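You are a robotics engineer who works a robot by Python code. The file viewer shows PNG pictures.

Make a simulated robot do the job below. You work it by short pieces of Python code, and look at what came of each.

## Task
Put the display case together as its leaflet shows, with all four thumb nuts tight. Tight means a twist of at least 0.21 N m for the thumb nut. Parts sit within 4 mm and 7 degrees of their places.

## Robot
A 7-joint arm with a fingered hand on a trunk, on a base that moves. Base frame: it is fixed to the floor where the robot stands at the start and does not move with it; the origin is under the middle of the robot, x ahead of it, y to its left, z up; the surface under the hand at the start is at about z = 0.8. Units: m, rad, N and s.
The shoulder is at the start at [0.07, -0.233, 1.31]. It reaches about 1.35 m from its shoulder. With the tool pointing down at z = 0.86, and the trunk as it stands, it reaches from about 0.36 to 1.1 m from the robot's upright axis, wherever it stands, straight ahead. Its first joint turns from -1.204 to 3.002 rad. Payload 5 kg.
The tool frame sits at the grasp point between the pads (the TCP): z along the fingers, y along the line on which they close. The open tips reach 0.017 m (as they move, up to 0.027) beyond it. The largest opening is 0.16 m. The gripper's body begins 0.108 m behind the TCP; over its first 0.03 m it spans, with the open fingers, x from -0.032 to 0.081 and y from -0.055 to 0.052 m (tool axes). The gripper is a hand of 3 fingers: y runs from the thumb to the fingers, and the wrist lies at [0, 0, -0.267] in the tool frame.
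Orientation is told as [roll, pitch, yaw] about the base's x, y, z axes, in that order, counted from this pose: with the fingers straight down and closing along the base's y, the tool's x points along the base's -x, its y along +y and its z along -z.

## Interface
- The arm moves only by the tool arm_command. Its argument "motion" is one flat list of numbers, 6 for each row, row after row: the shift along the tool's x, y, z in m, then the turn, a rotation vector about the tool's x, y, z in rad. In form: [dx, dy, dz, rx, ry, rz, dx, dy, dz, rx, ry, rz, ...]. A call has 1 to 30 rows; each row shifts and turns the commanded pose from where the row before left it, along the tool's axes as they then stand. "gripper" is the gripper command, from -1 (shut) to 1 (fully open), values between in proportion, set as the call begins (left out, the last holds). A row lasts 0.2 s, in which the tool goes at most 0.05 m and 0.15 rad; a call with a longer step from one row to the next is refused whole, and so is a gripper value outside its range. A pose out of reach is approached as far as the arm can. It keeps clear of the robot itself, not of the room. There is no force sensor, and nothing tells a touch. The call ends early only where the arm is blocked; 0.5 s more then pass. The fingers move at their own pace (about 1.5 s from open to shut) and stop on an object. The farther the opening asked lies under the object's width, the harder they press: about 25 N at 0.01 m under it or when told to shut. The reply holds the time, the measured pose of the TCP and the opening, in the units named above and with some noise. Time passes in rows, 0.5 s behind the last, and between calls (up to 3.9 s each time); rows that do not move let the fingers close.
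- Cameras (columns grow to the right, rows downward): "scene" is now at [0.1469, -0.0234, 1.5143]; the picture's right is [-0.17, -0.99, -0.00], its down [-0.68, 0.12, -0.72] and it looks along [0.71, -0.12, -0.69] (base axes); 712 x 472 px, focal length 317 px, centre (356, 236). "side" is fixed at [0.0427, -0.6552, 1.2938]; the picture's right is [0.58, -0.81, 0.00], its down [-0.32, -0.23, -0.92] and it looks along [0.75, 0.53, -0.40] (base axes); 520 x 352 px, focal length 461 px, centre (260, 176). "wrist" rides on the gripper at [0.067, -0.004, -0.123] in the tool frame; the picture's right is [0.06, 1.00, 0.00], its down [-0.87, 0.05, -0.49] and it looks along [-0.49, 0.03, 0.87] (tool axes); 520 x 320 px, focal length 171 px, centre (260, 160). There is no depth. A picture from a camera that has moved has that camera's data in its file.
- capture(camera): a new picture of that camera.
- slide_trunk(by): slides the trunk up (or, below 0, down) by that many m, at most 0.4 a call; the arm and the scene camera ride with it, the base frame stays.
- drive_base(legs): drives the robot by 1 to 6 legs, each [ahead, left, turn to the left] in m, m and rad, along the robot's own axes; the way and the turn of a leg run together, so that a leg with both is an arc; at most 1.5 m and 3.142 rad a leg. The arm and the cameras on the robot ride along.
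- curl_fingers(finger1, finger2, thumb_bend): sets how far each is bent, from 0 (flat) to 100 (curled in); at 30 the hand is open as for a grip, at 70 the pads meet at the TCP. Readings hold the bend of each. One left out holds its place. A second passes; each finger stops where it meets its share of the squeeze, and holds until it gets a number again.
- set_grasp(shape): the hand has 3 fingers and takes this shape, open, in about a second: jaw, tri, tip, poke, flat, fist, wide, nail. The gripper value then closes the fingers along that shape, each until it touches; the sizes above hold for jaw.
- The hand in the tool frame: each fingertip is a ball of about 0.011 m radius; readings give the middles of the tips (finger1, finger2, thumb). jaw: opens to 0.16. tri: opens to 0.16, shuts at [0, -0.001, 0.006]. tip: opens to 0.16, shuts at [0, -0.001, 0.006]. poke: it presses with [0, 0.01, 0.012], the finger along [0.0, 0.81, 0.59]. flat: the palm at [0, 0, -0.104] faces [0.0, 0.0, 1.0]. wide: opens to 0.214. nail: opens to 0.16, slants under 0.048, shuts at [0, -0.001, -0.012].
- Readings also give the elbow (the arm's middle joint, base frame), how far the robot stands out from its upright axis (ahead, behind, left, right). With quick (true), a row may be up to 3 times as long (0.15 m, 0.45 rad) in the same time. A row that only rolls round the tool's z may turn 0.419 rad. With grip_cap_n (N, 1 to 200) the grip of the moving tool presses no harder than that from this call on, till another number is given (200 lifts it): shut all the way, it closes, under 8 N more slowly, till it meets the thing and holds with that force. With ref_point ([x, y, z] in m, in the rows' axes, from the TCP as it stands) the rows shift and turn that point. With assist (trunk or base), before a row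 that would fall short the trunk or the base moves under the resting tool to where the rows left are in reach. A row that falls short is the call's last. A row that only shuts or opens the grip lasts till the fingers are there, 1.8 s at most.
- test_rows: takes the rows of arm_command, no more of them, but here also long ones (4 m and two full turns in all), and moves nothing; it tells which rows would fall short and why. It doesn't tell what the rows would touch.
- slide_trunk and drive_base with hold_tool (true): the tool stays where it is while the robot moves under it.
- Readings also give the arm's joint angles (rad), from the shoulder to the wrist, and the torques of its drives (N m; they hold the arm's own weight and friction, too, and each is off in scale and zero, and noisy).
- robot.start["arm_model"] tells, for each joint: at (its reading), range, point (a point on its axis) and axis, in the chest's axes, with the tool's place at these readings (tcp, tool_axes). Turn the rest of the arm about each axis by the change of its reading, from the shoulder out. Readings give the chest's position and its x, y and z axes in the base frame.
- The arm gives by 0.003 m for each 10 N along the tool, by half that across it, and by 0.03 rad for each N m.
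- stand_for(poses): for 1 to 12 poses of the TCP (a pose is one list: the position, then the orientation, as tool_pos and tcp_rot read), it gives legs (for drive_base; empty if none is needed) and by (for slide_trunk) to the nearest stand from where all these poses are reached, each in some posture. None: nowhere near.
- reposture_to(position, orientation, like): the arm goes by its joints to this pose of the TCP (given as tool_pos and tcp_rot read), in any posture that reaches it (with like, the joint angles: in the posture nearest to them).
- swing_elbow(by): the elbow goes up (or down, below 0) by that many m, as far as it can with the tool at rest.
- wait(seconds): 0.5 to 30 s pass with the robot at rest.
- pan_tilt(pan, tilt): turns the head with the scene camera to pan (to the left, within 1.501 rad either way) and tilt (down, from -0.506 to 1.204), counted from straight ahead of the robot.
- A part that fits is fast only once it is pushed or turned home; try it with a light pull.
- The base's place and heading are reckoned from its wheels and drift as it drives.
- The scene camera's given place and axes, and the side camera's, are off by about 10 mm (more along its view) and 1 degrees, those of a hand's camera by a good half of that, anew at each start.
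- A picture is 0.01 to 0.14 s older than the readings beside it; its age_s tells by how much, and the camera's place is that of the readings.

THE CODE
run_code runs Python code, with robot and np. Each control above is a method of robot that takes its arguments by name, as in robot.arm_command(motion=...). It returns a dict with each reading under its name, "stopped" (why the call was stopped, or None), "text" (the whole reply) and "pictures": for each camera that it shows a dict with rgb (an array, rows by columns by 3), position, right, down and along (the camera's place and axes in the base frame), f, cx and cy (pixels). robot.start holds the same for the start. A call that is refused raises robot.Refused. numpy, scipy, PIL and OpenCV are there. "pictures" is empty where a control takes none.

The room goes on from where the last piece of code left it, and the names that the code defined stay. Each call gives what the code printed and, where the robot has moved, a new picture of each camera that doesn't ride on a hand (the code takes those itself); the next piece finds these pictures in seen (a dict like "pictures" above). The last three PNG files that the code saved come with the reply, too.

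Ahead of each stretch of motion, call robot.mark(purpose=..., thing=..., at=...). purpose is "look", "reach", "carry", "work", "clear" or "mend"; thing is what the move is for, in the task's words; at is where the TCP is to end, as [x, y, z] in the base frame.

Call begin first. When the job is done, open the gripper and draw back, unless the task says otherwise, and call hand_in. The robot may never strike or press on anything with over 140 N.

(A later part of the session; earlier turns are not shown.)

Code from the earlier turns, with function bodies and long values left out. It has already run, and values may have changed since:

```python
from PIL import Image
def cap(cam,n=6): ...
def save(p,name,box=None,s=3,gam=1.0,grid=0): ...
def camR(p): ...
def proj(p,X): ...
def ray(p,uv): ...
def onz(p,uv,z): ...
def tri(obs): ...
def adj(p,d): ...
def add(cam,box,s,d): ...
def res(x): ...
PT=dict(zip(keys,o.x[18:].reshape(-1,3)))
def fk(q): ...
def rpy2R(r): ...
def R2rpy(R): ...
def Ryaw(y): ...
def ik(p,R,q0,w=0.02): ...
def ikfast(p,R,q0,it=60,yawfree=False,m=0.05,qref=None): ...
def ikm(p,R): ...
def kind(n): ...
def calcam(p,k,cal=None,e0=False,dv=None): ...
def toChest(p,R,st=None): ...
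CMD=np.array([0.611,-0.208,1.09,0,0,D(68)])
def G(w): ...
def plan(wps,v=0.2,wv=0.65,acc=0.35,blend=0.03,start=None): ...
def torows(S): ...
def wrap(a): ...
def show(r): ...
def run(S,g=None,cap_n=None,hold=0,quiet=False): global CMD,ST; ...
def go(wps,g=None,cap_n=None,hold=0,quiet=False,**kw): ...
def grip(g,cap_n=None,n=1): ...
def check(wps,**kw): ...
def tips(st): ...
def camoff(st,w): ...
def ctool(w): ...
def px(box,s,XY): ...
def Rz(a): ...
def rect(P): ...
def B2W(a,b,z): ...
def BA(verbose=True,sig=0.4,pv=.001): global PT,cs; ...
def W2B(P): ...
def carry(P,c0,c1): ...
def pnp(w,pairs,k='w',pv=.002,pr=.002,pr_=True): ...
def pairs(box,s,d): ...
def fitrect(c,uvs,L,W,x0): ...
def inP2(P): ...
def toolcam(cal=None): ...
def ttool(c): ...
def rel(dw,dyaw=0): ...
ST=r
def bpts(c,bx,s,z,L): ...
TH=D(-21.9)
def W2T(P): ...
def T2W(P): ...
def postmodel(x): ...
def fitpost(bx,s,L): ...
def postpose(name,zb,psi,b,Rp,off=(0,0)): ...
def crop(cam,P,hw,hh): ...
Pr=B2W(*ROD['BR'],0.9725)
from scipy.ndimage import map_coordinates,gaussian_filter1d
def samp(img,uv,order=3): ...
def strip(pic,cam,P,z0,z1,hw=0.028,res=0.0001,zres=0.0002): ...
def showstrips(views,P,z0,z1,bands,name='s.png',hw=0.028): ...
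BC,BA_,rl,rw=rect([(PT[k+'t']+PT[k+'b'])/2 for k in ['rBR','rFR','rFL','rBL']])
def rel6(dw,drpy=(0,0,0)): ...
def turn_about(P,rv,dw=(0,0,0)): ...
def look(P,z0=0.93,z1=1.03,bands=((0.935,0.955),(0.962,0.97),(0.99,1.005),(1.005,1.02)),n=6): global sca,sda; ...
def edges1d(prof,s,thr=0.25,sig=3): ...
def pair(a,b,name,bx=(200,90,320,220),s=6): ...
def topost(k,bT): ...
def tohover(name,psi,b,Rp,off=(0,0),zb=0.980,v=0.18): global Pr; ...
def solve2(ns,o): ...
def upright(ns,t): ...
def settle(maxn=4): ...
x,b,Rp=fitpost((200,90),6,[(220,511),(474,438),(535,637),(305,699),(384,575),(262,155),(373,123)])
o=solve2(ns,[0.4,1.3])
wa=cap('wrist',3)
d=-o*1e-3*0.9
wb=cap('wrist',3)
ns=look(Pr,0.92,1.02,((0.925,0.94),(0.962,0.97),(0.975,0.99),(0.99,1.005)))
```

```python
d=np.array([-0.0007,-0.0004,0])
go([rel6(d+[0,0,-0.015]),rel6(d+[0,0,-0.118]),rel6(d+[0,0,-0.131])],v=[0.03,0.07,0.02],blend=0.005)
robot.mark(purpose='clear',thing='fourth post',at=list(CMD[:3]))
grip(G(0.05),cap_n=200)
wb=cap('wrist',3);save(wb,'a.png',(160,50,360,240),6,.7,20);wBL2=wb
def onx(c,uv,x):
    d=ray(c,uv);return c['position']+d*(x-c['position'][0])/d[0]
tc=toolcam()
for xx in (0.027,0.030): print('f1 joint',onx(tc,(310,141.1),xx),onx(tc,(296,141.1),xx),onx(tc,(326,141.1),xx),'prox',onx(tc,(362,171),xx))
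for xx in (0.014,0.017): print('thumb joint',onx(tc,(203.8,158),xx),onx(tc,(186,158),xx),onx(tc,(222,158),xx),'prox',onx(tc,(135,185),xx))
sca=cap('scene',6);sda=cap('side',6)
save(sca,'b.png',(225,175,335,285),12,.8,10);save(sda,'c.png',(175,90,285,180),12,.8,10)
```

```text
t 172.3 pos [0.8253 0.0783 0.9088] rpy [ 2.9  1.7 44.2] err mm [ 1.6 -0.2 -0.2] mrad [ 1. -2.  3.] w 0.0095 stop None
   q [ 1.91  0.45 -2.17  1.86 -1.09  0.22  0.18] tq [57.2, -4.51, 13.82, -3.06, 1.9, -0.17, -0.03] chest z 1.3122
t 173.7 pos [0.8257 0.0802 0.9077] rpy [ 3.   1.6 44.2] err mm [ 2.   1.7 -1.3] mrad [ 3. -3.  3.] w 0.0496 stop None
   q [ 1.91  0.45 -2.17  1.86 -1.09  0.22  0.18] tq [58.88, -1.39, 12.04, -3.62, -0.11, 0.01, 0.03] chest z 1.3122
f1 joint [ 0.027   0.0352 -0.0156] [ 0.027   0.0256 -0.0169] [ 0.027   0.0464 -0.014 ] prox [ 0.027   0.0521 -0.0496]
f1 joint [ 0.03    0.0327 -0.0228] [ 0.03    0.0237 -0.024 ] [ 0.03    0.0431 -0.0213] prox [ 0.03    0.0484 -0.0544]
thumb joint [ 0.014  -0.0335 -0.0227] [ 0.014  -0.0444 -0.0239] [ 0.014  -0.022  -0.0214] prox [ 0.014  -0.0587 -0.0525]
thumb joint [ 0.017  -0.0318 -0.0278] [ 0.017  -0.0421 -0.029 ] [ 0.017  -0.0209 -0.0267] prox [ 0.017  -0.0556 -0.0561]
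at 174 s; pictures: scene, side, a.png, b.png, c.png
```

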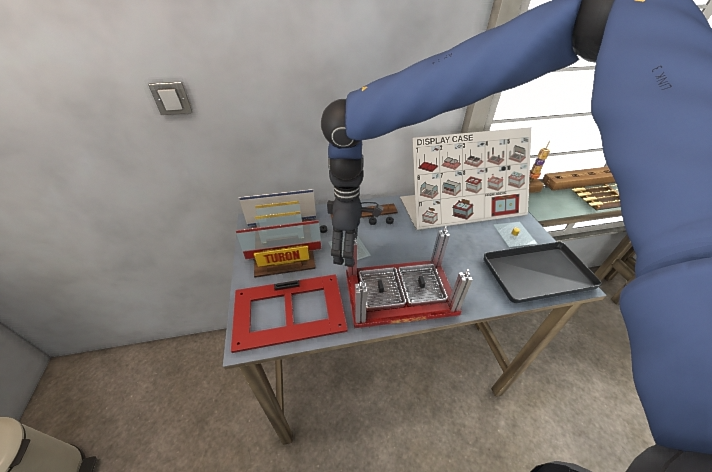

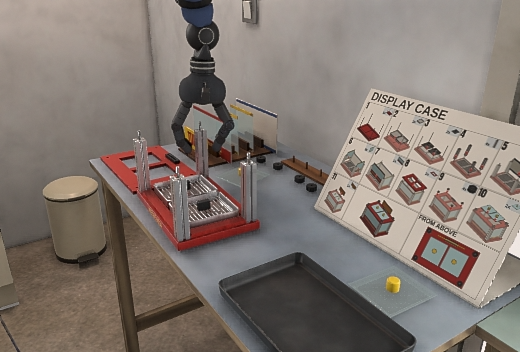

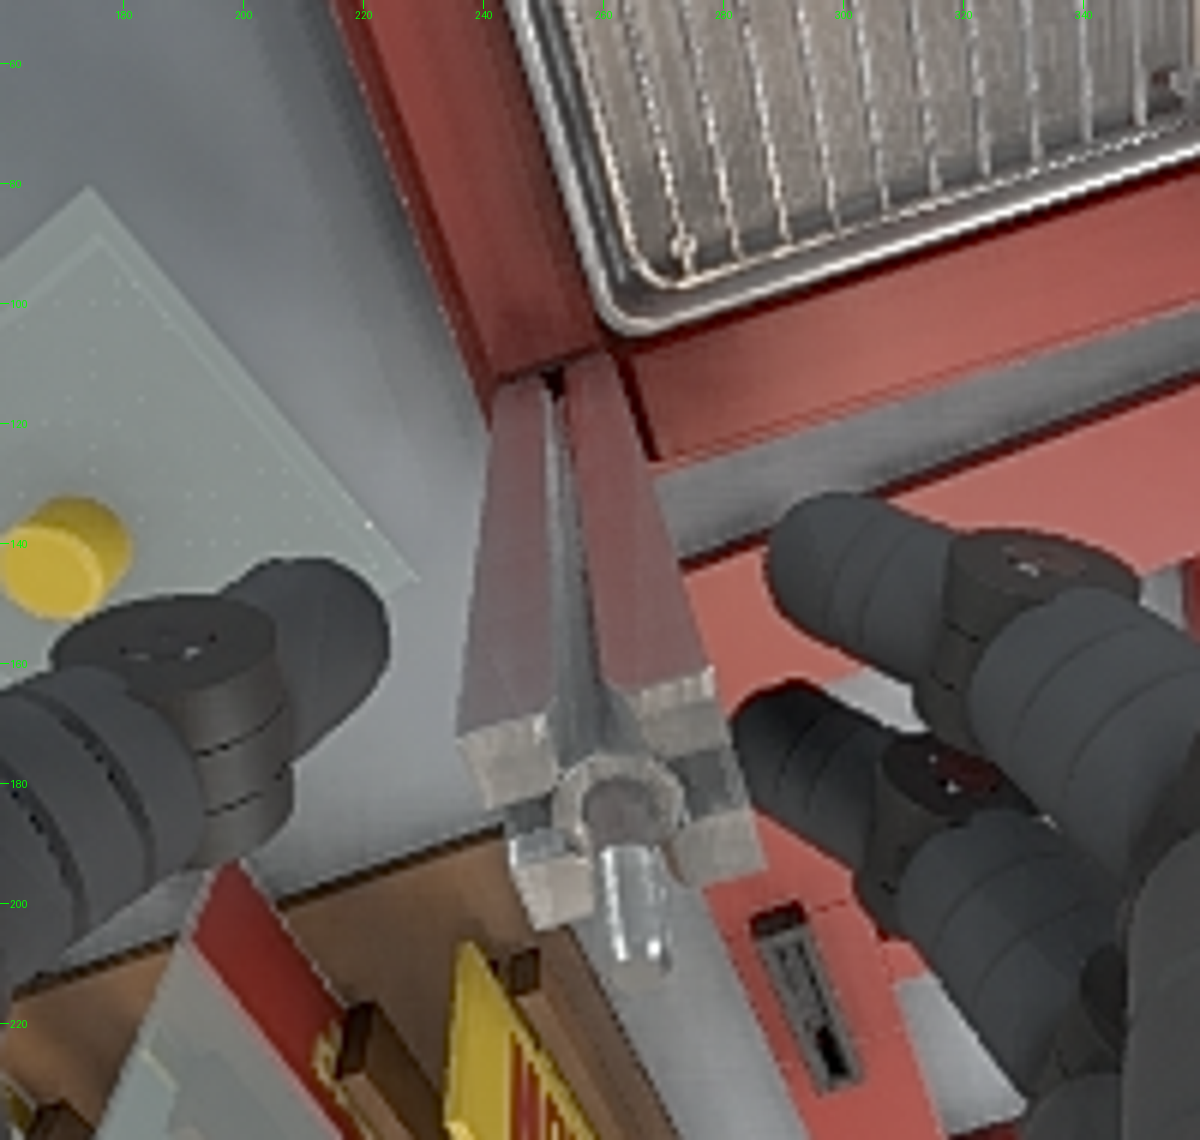

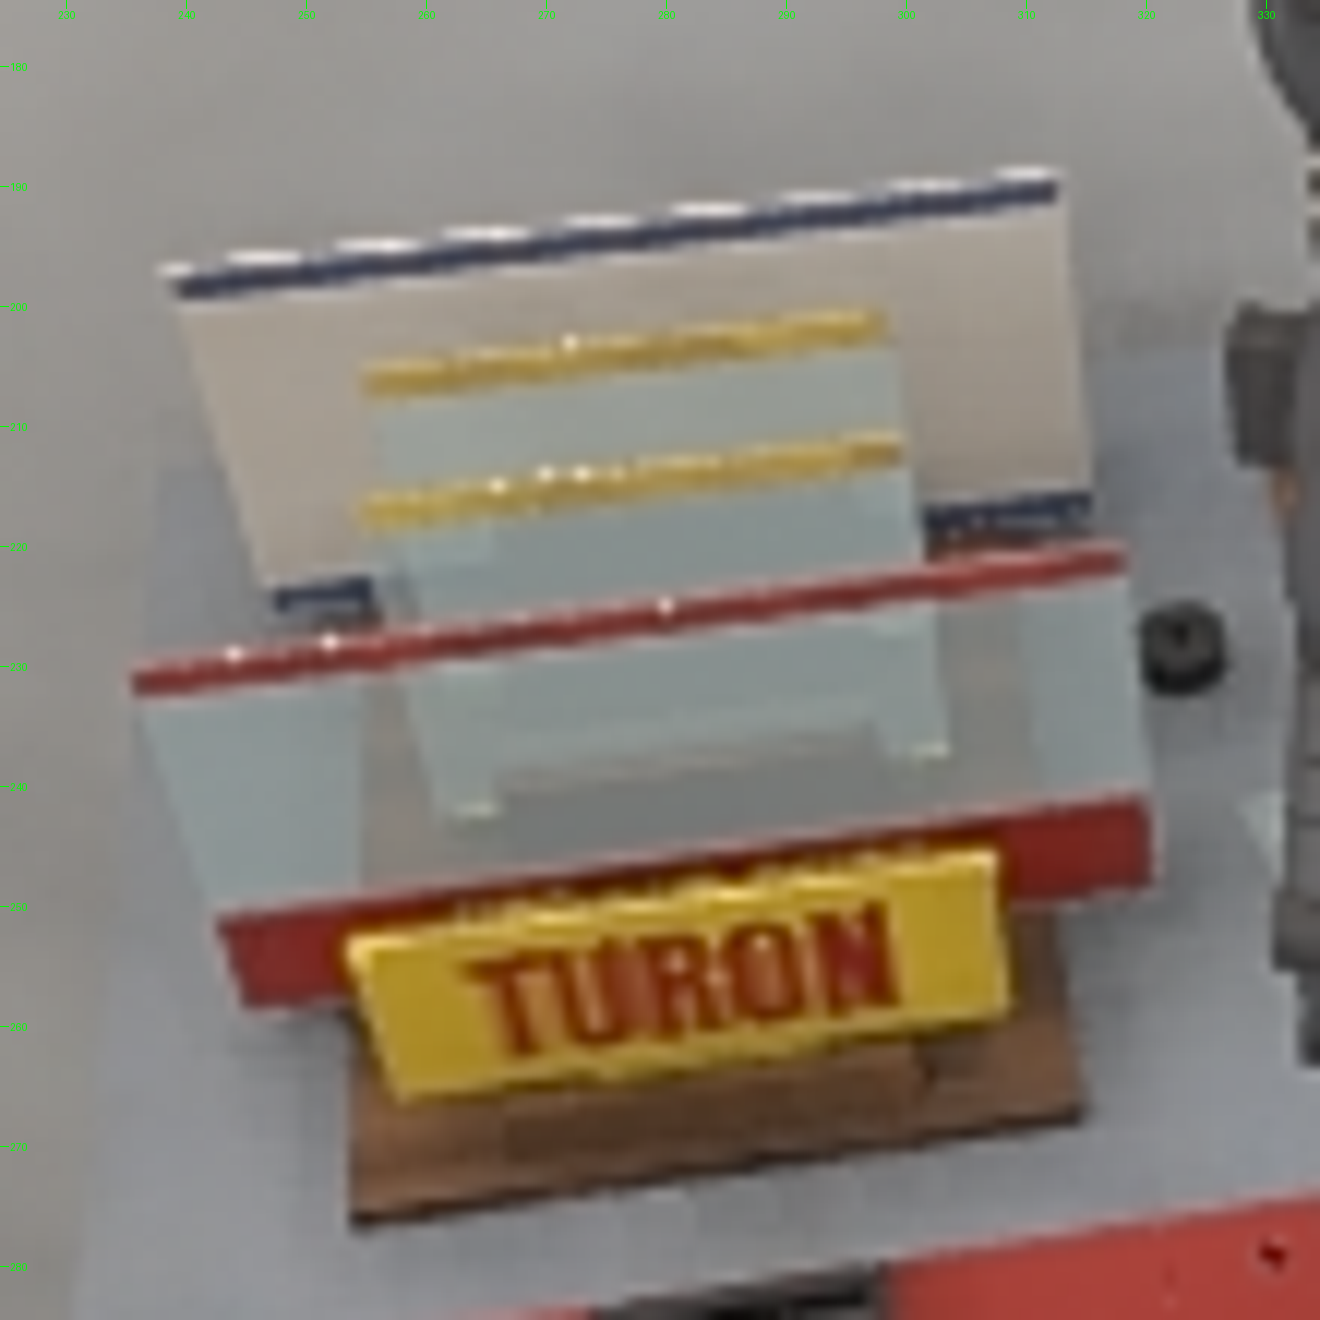

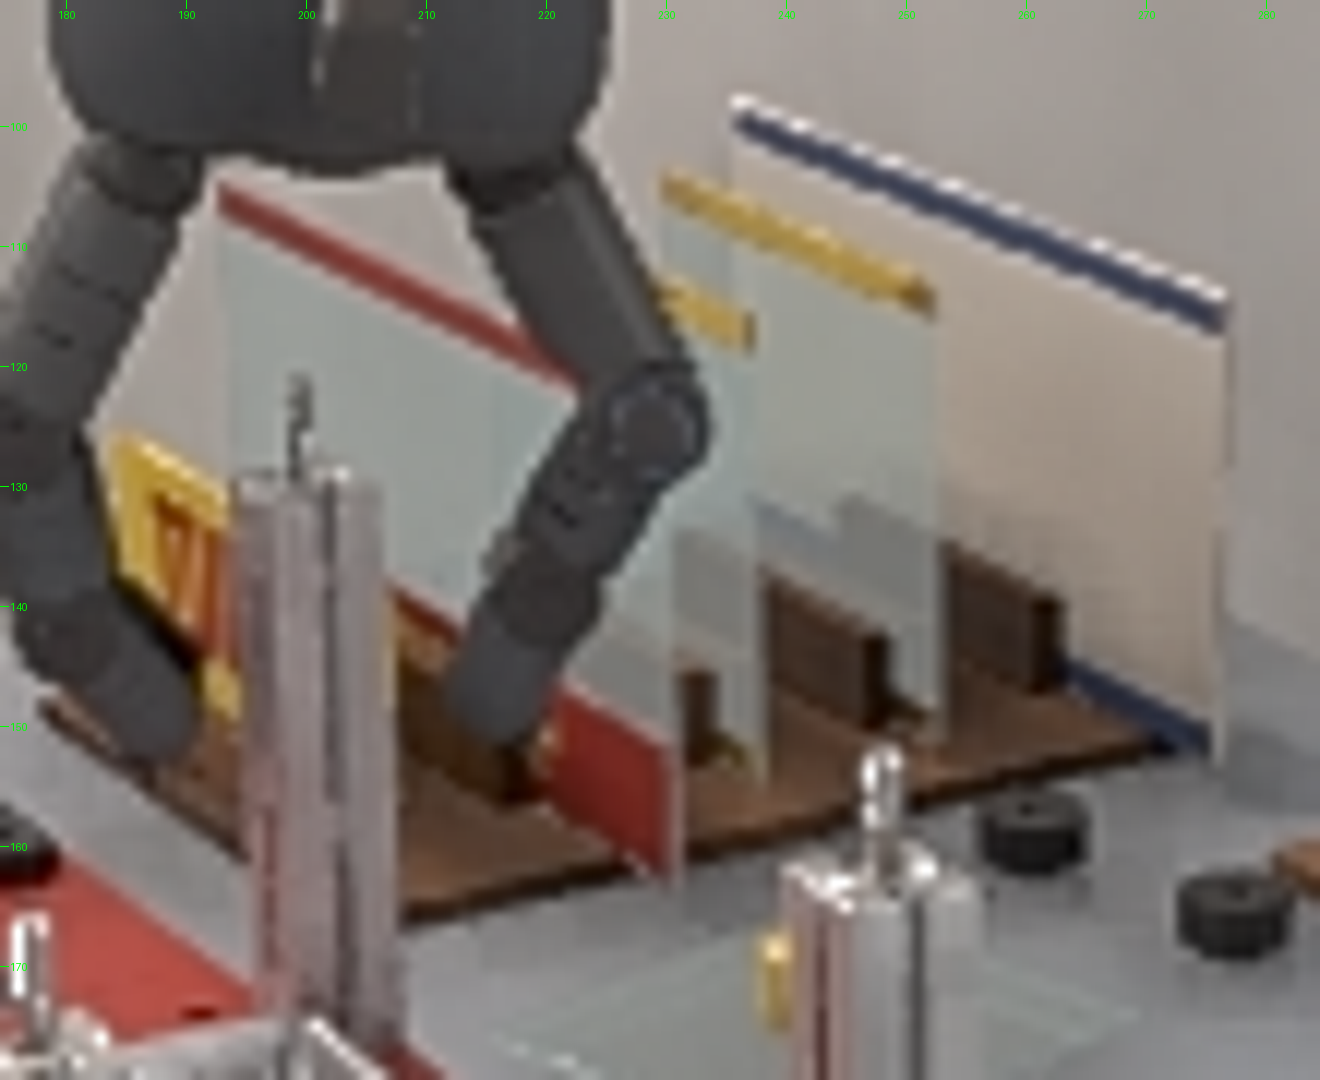

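```python
import inspect
sc=cap('scene',6); sd=cap('side',6)
save(sc,'a.png',(200,60,520,280),4); save(sd,'b.png',(120,60,420,260),4)
print(sc['position'],sd['position'])
```

```text
[0.3345 0.3883 1.5173] [ 0.0427 -0.6552  1.2938]
at 174 s; pictures: a.png, b.png
```

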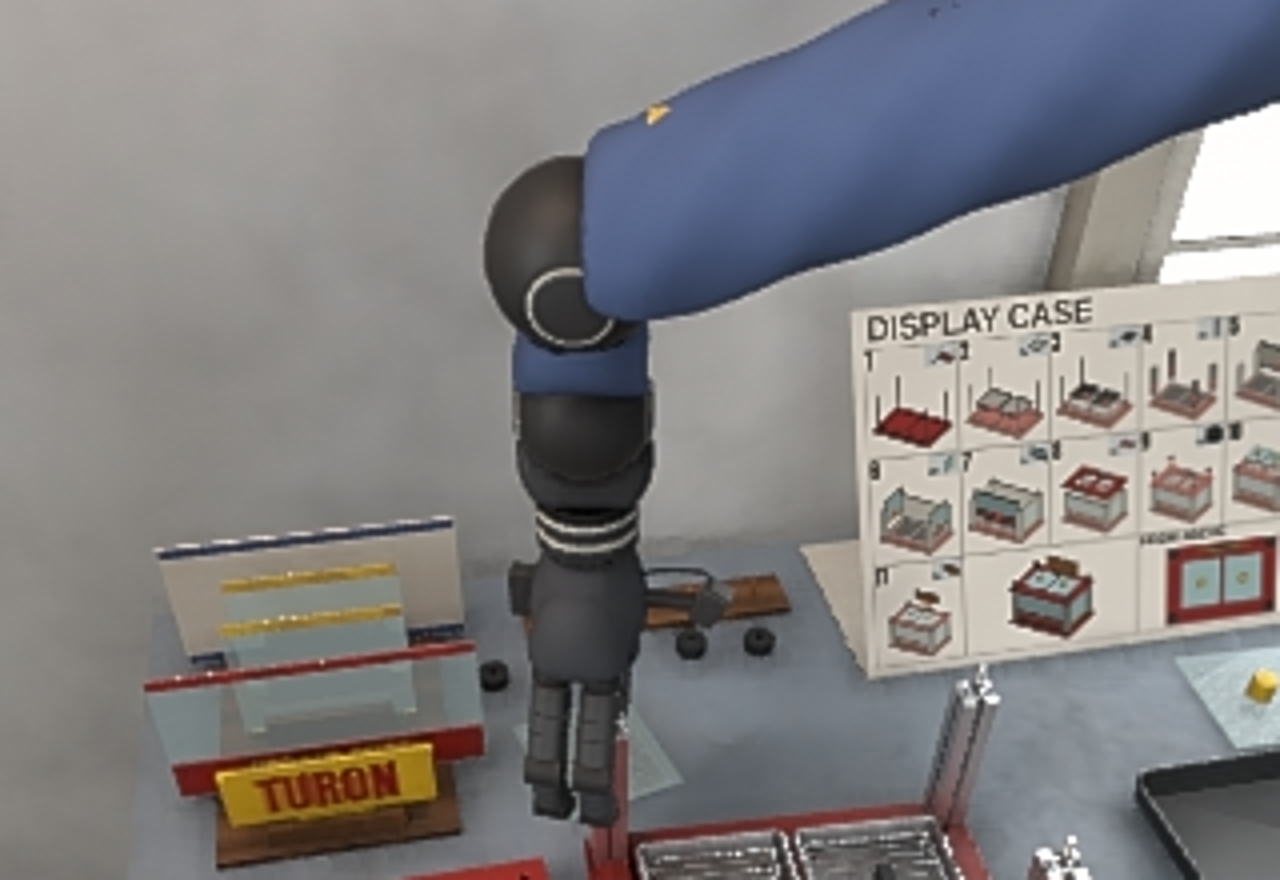

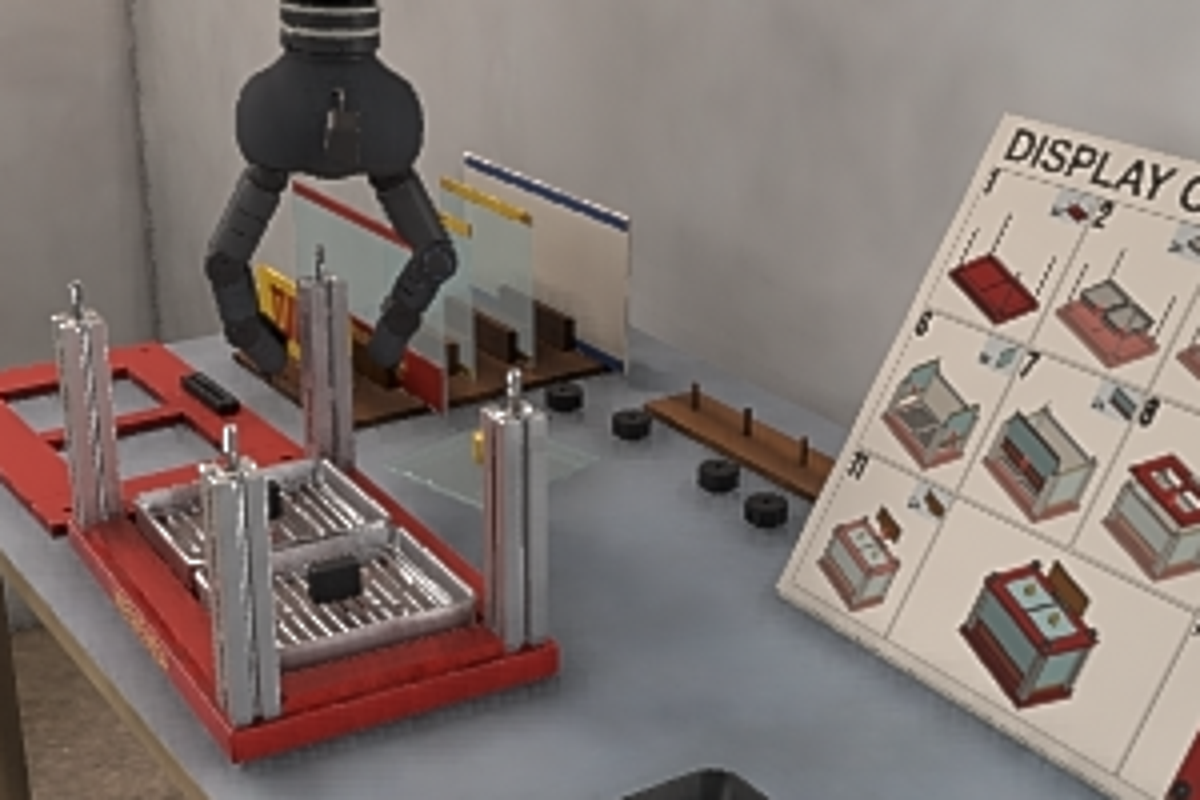

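```python
print(W2T(PT['bpL']),W2T(PT['bpR']))
pc=(PT['bpL']+PT['bpR'])/2;d=PT['bpL']-PT['bpR'];yw=np.arctan2(d[1],d[0]);print(pc,np.degrees(yw))
wps=[np.r_[CMD[:2],1.02,CMD[3:]],np.r_[pc[0]-0.03,pc[1]-0.005,1.02,0,0,TH+np.pi/2],np.r_[pc[:2],0.97,0,0,TH+np.pi/2]]
check(wps,blend=[0.025,0.04,0])
robot.mark(purpose='reach',thing='back pane',at=[float(pc[0]),float(pc[1]),0.922])
go(wps,blend=[0.025,0.04,0])
w=cap('wrist',6);save(w,'w.png',None,2.5,.8)
```

```text
[1.0126 0.678  0.9283] [1.0122 0.4467 0.9292]
[1.1491 0.1441 0.9288] 67.9981732302665
15 rows; every row is in reach
t 177.3 pos [1.1489 0.1446 0.9697] rpy [ 0.2  0.  68.2] err mm [-0.2  0.5 -0.3] mrad [3. 0. 1.] w 0.0503 stop None
   q [ 1.83 -0.11 -2.3   0.84 -1.13  0.68 -0.58] tq [71.7, 3.68, 6.91, -9.58, 0.03, -0.22, 0.02] chest z 1.314
at 177 s; pictures: scene, side, w.png
```

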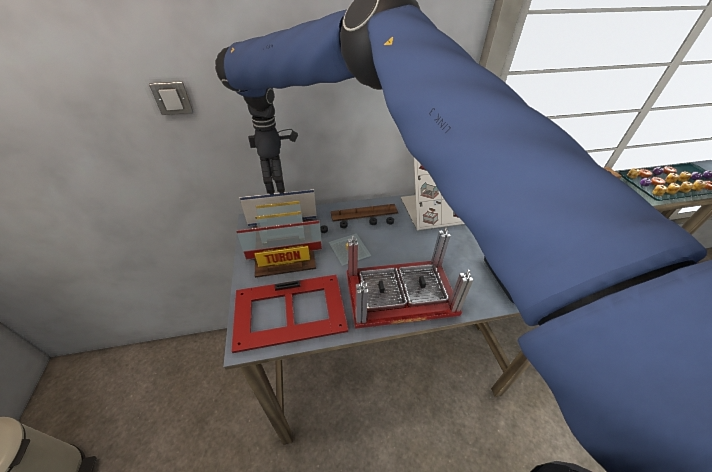

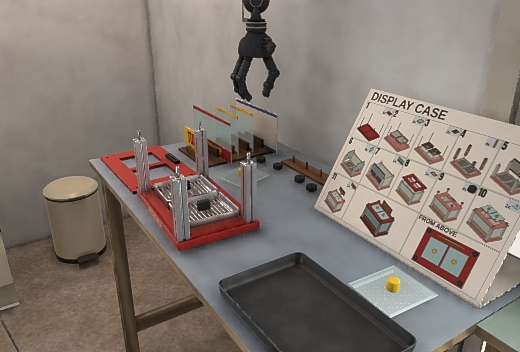

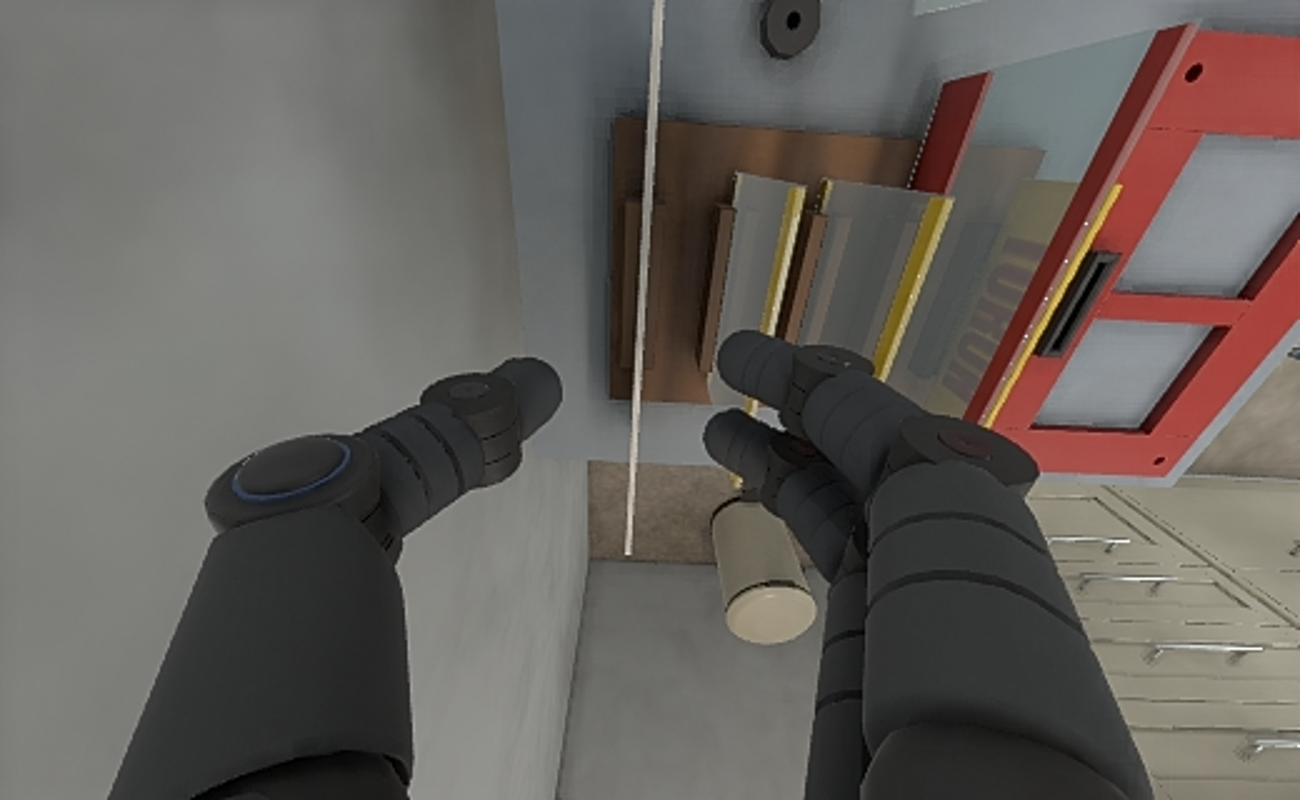

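```python
tc=toolcam();print(tc['position'])
def inT(uv,z):
    d=ray(tc,uv);return tc['position']+d*(z-tc['position'][2])/d[2]
def vline(w,rows,u0,u1,n=3):
    out=[]
    for v in rows:
        prof=w['rgb'][v-n//2:v+n//2+1,u0:u1].mean(0)
        s=np.arange(0,u1-u0-1,.05);pr=np.stack([map_coordinates(prof[:,k],[s],order=3,mode='nearest') for k in range(3)],-1)
        print(v+.5,edges1d(pr,(s+u0+.5)/1e3,.3,4))
vline(w,[5,25,60,100,140,170,200,215],243,272)
zt=CMD[2]-0.9288
save(w,'w.png',(220,0,340,240),4,.8,10)
sc=cap('scene',8);sd=cap('side',8)
csc=calcam(sc,'sc');csd=calcam(sd,'sd')
from PIL import ImageDraw
def overlay(p,c,box,s,pts,name,lines=(),gam=.8):
    save(p,name,box,s,gam);im=Image.open(name).convert('RGB');d=ImageDraw.Draw(im)
    f=lambda X:tuple((proj(c,X)-np.array(box[:2]))*s)
    for X in pts:
        u,v=f(X);d.ellipse([u-2,v-2,u+2,v+2],fill=(0,255,0))
    for L in lines:
        for a,b in zip(L[:-1],L[1:]):
            for t in np.linspace(0,1,max(2,int(np.linalg.norm(np.array(f(a))-f(b))/8))): d.point(f(np.array(a)*(1-t)+np.array(b)*t),fill=(0,255,0))
    im.save(name)
pts=[B2W(a*.0745,b*.1243,.9725) for a in(-1,1) for b in(-1,1)]+[PT[k] for k in('bFR','bBR','bFL','bBL')]
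L=[[B2W(a*.0745+i*.012,b*.1243+j*.012,.9505) for i,j in((1,1),(1,-1),(-1,-1),(-1,1),(1,1))] for a in(-1,1) for b in(-1,1)]
overlay(sc,csc,(335,220,485,335),8,pts,'a.png',L);overlay(sd,csd,(120,115,280,260),7,pts,'b.png',L)
```

```text
[ 0.0703 -0.0011 -0.1195]
5.5 261.1(+6) 263.8(+2) 265.1(-6)
25.5 260.1(+7) 262.8(+3) 264.0(-9)
60.5 258.2(+7) 260.8(+4) 262.1(-12)
100.5 256.1(+8) 259.9(-6)
140.5 254.0(+10) 257.1(-10)
170.5 253.0(+9) 255.0(-4)
200.5 251.1(+8) 253.5(-5)
215.5 250.4(+7) 252.9(-8)
at 177 s; pictures: w.png, a.png, b.png
```

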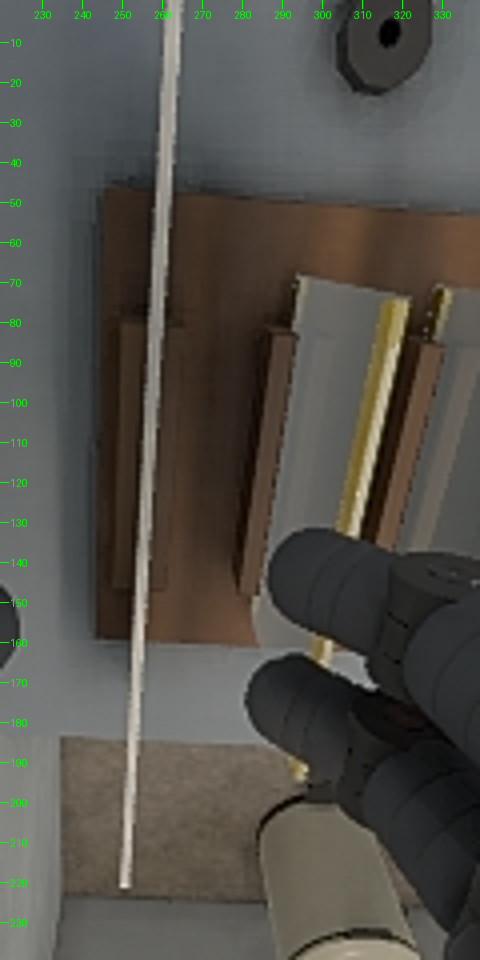

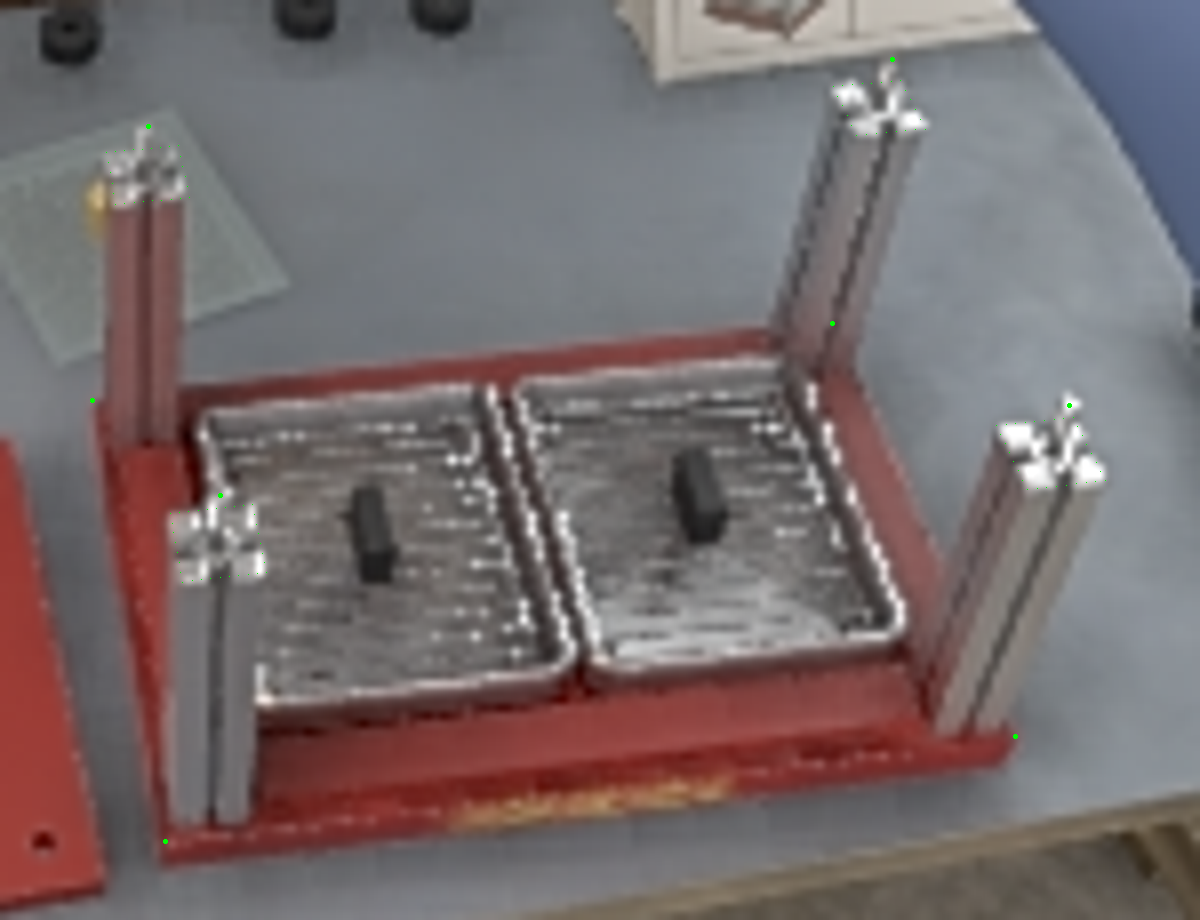

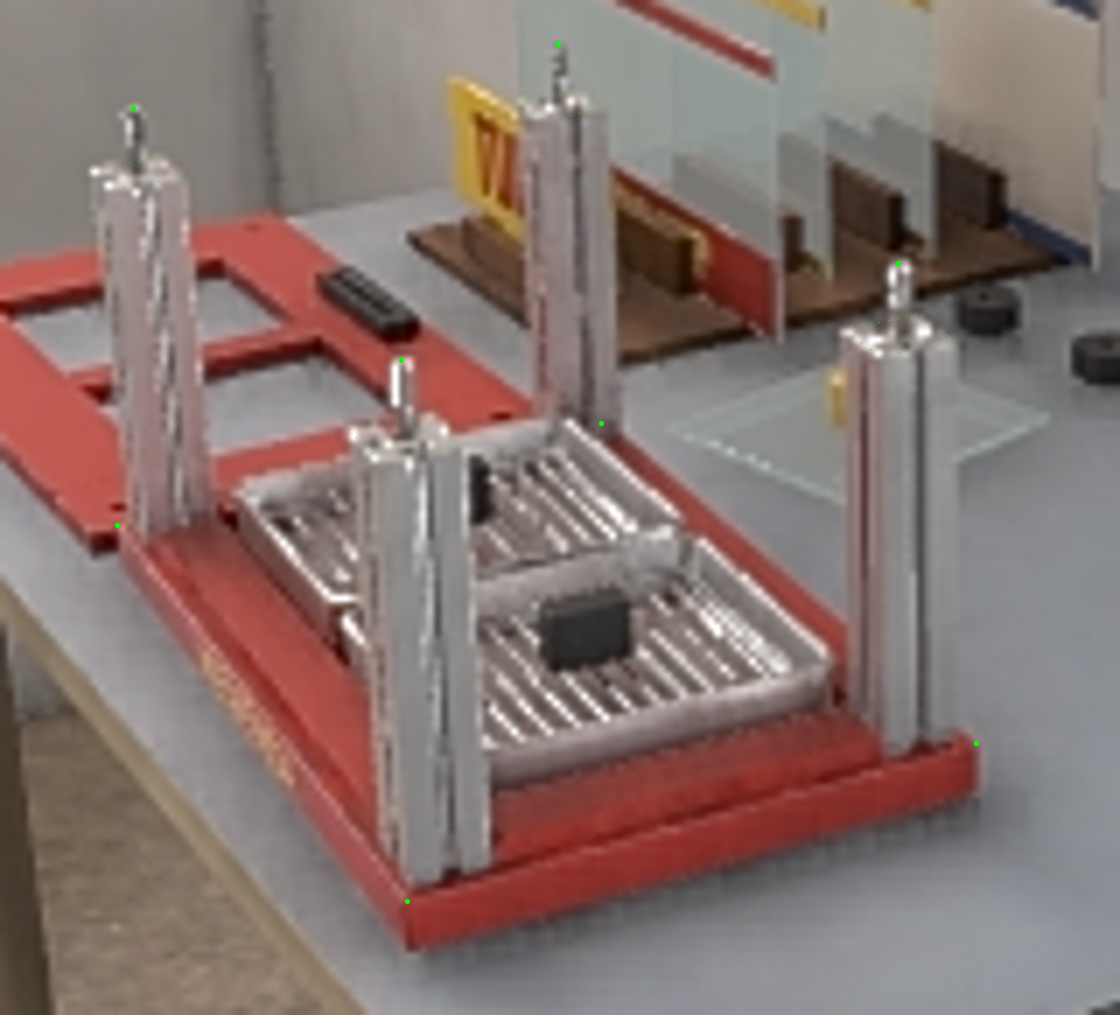

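```python
for v,(a,b) in {5.5:(261.1,265.1),25.5:(260.1,264.0),60.5:(258.2,262.1),100.5:(256.1,259.9),140.5:(254.0,257.1),200.5:(251.1,253.5),215.5:(250.4,252.9)}.items():
    print(v,inT((a,v),zt).round(4),inT((b,v),zt).round(4))
print('end',inT((251,221.8),zt))
print('s2 top',inT((319.8,74),zt+.002),inT((294.5,194.5),zt+.002))
print('s1 top',inT((946/2.5,198/2.5),zt+.002))
print(ST['fingertips'])
```

```text
5.5 [ 0.1048 -0.0018  0.0412] [0.105  0.0011 0.0412]
25.5 [ 0.0935 -0.0017  0.0412] [0.0937 0.0012 0.0412]
60.5 [ 0.0709 -0.0018  0.0412] [0.0711 0.0013 0.0412]
100.5 [ 0.0396 -0.0019  0.0412] [0.0398 0.0015 0.0412]
140.5 [ 0.0005 -0.002   0.0412] [0.0007 0.0011 0.0412]
200.5 [-0.0811 -0.0019  0.0412] [-0.0809  0.0011  0.0412]
215.5 [-0.1078 -0.0018  0.0412] [-0.1076  0.0015  0.0412]
end [-0.1199 -0.0006  0.0412]
s2 top [0.0643 0.0511 0.0432] [-0.0698  0.0515  0.0432]
s1 top [0.0635 0.1027 0.0432]
[[0.0144, 0.0369, 0.0067], [-0.0151, 0.0351, 0.0061], [0.0005, -0.0378, 0.0055]]
at 177 s; pictures: none, as the robot has not moved
```

```python
R=rpy2R(CMD[3:]);dw=R@np.array([-.002,0,0]);dw[2]=0.922-CMD[2]
go([rel(dw)],g=G(0.016),v=0.1)
w0=cap('wrist',4)
run(np.array([CMD]),g=-1,hold=3);settle()
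w=cap('wrist',6);pair(w0,w,'w.png',(200,0,320,260),4)
vline(w0,[5,25,60,100,225,235],243,272);vline(w,[5,25,60,100,225,235],243,272)
```

```text
t 178.6 pos [1.1505 0.1479 0.9211] rpy [ 0.2  0.  68.2] err mm [ 0.6  1.9 -0.9] mrad [3. 0. 1.] w 0.0173 stop None
   q [ 1.75 -0.11 -2.25  0.8  -1.16  0.6  -0.61] tq [73.75, 3.57, 6.85, -9.08, 0.01, -0.29, -0.01] chest z 1.3122
t 180.1 pos [1.1504 0.148  0.9211] rpy [ 0.2  0.  68.2] err mm [ 0.5  2.  -0.9] mrad [3. 0. 1.] w 0.0 stop None
   q [ 1.75 -0.11 -2.25  0.8  -1.16  0.6  -0.61] tq [74.4, 2.77, 6.89, -9.7, 0.02, -0.31, -0.08] chest z 1.3121
180.6 0.0 [[0.0151, 0.0096, 0.0065], [-0.0148, 0.0089, 0.0061], [0.0005, -0.0101, 0.0042]]
5.5 259.8(-3) 261.0(+9) 267.0(-8)
25.5 260.0(+10) 265.2(-6)
60.5 258.0(+10) 263.1(-8)
100.5 256.0(+9) 261.0(-8)
225.5 249.9(+11) 253.0(-11)
235.5 249.1(+7) 250.7(+4) 252.0(-13)
5.5 261.4(+4) 265.8(+3) 267.1(-8)
25.5 260.1(+7) 265.9(-7)
60.5 258.0(+9) 263.2(-7)
100.5 256.0(+10) 257.2(-3) 260.9(-7)
225.5 249.0(+11) 250.9(+4) 252.0(-13)
235.5 248.9(+6) 251.1(-6)
at 181 s; pictures: scene, side, w.png
```

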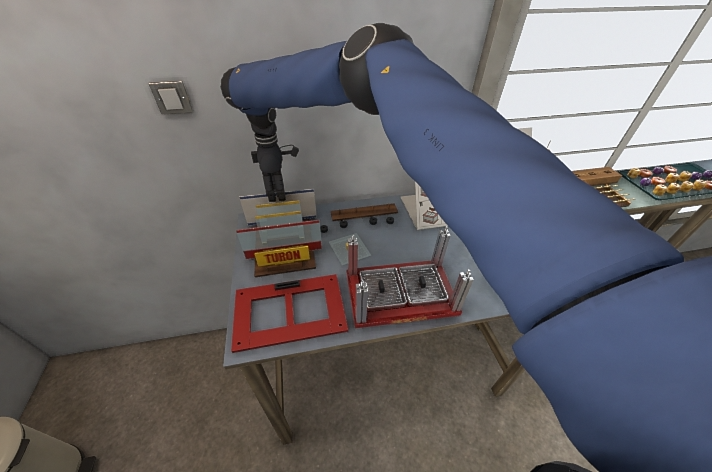

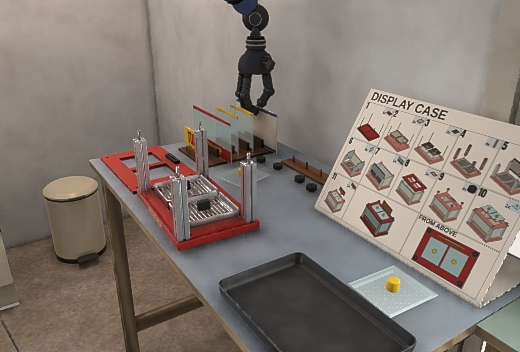

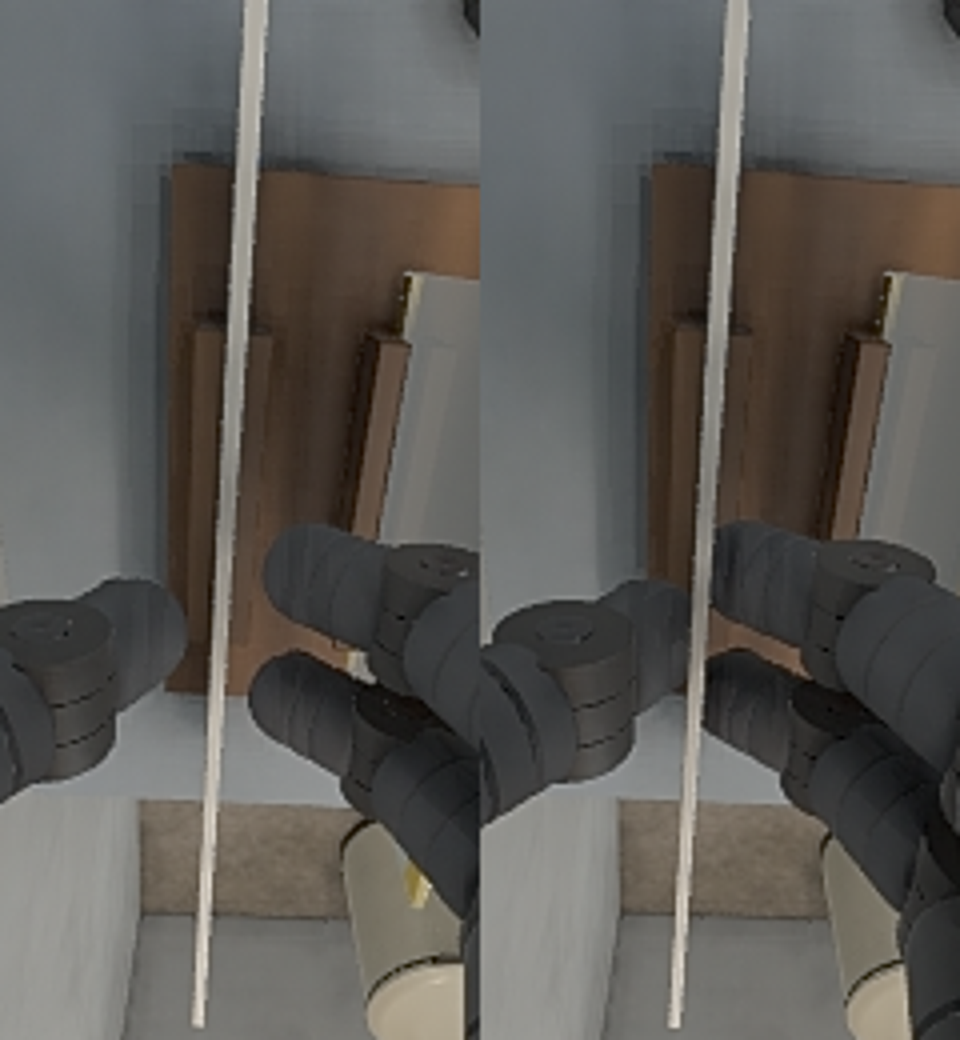

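```python
print('end',inT((248.5,256.7),-0.0068),inT((248.5,256.7),-0.008))
YB=BA_+np.pi/2
T=B2W(0.0745,0,1.098)
wps=[rel((0,0,0.04)),rel((0,0,1.105-CMD[2])),np.r_[T[:2],1.098,0,0,YB]]
check(wps,v=[0.08,0.18,0.2],blend=[0.01,0.04,0])
robot.mark(purpose='carry',thing='back pane',at=[float(T[0]),float(T[1]),0.943])
go(wps,v=[0.08,0.18,0.2],blend=[0.01,0.04,0])
w=cap('wrist',6);save(w,'w.png',(180,0,340,280),4,.8,10)
sc=cap('scene',8);sd=cap('side',8);csc=calcam(sc,'sc');csd=calcam(sd,'sd')
L=[[B2W(.0745,b,z) for b,z in((.1155,.983),(-.1155,.983),(-.1155,1.104),(.1155,1.104),(.1155,.983))]]
overlay(sc,csc,(320,150,480,300),7,pts,'a.png',L);overlay(sd,csd,(170,50,290,200),7,pts,'b.png',L)
```

```text
end [-0.1204 -0.0014 -0.0068] [-0.1184 -0.0014 -0.008 ]
19 rows; every row is in reach
t 184.8 pos [ 0.7626 -0.04    1.0975] rpy [ 0.2 -0.1 65. ] err mm [-0.4 -1.  -0.5] mrad [ 3. -1.  5.] w 0.0 stop None
   q [ 2.18  0.71 -2.11  1.96 -1.29  0.37 -0.36] tq [50.8, -10.03, 12.77, -6.27, -0.11, -0.16, -0.08] chest z 1.3121
at 185 s; pictures: scene, side, w.png, a.png, b.png
```

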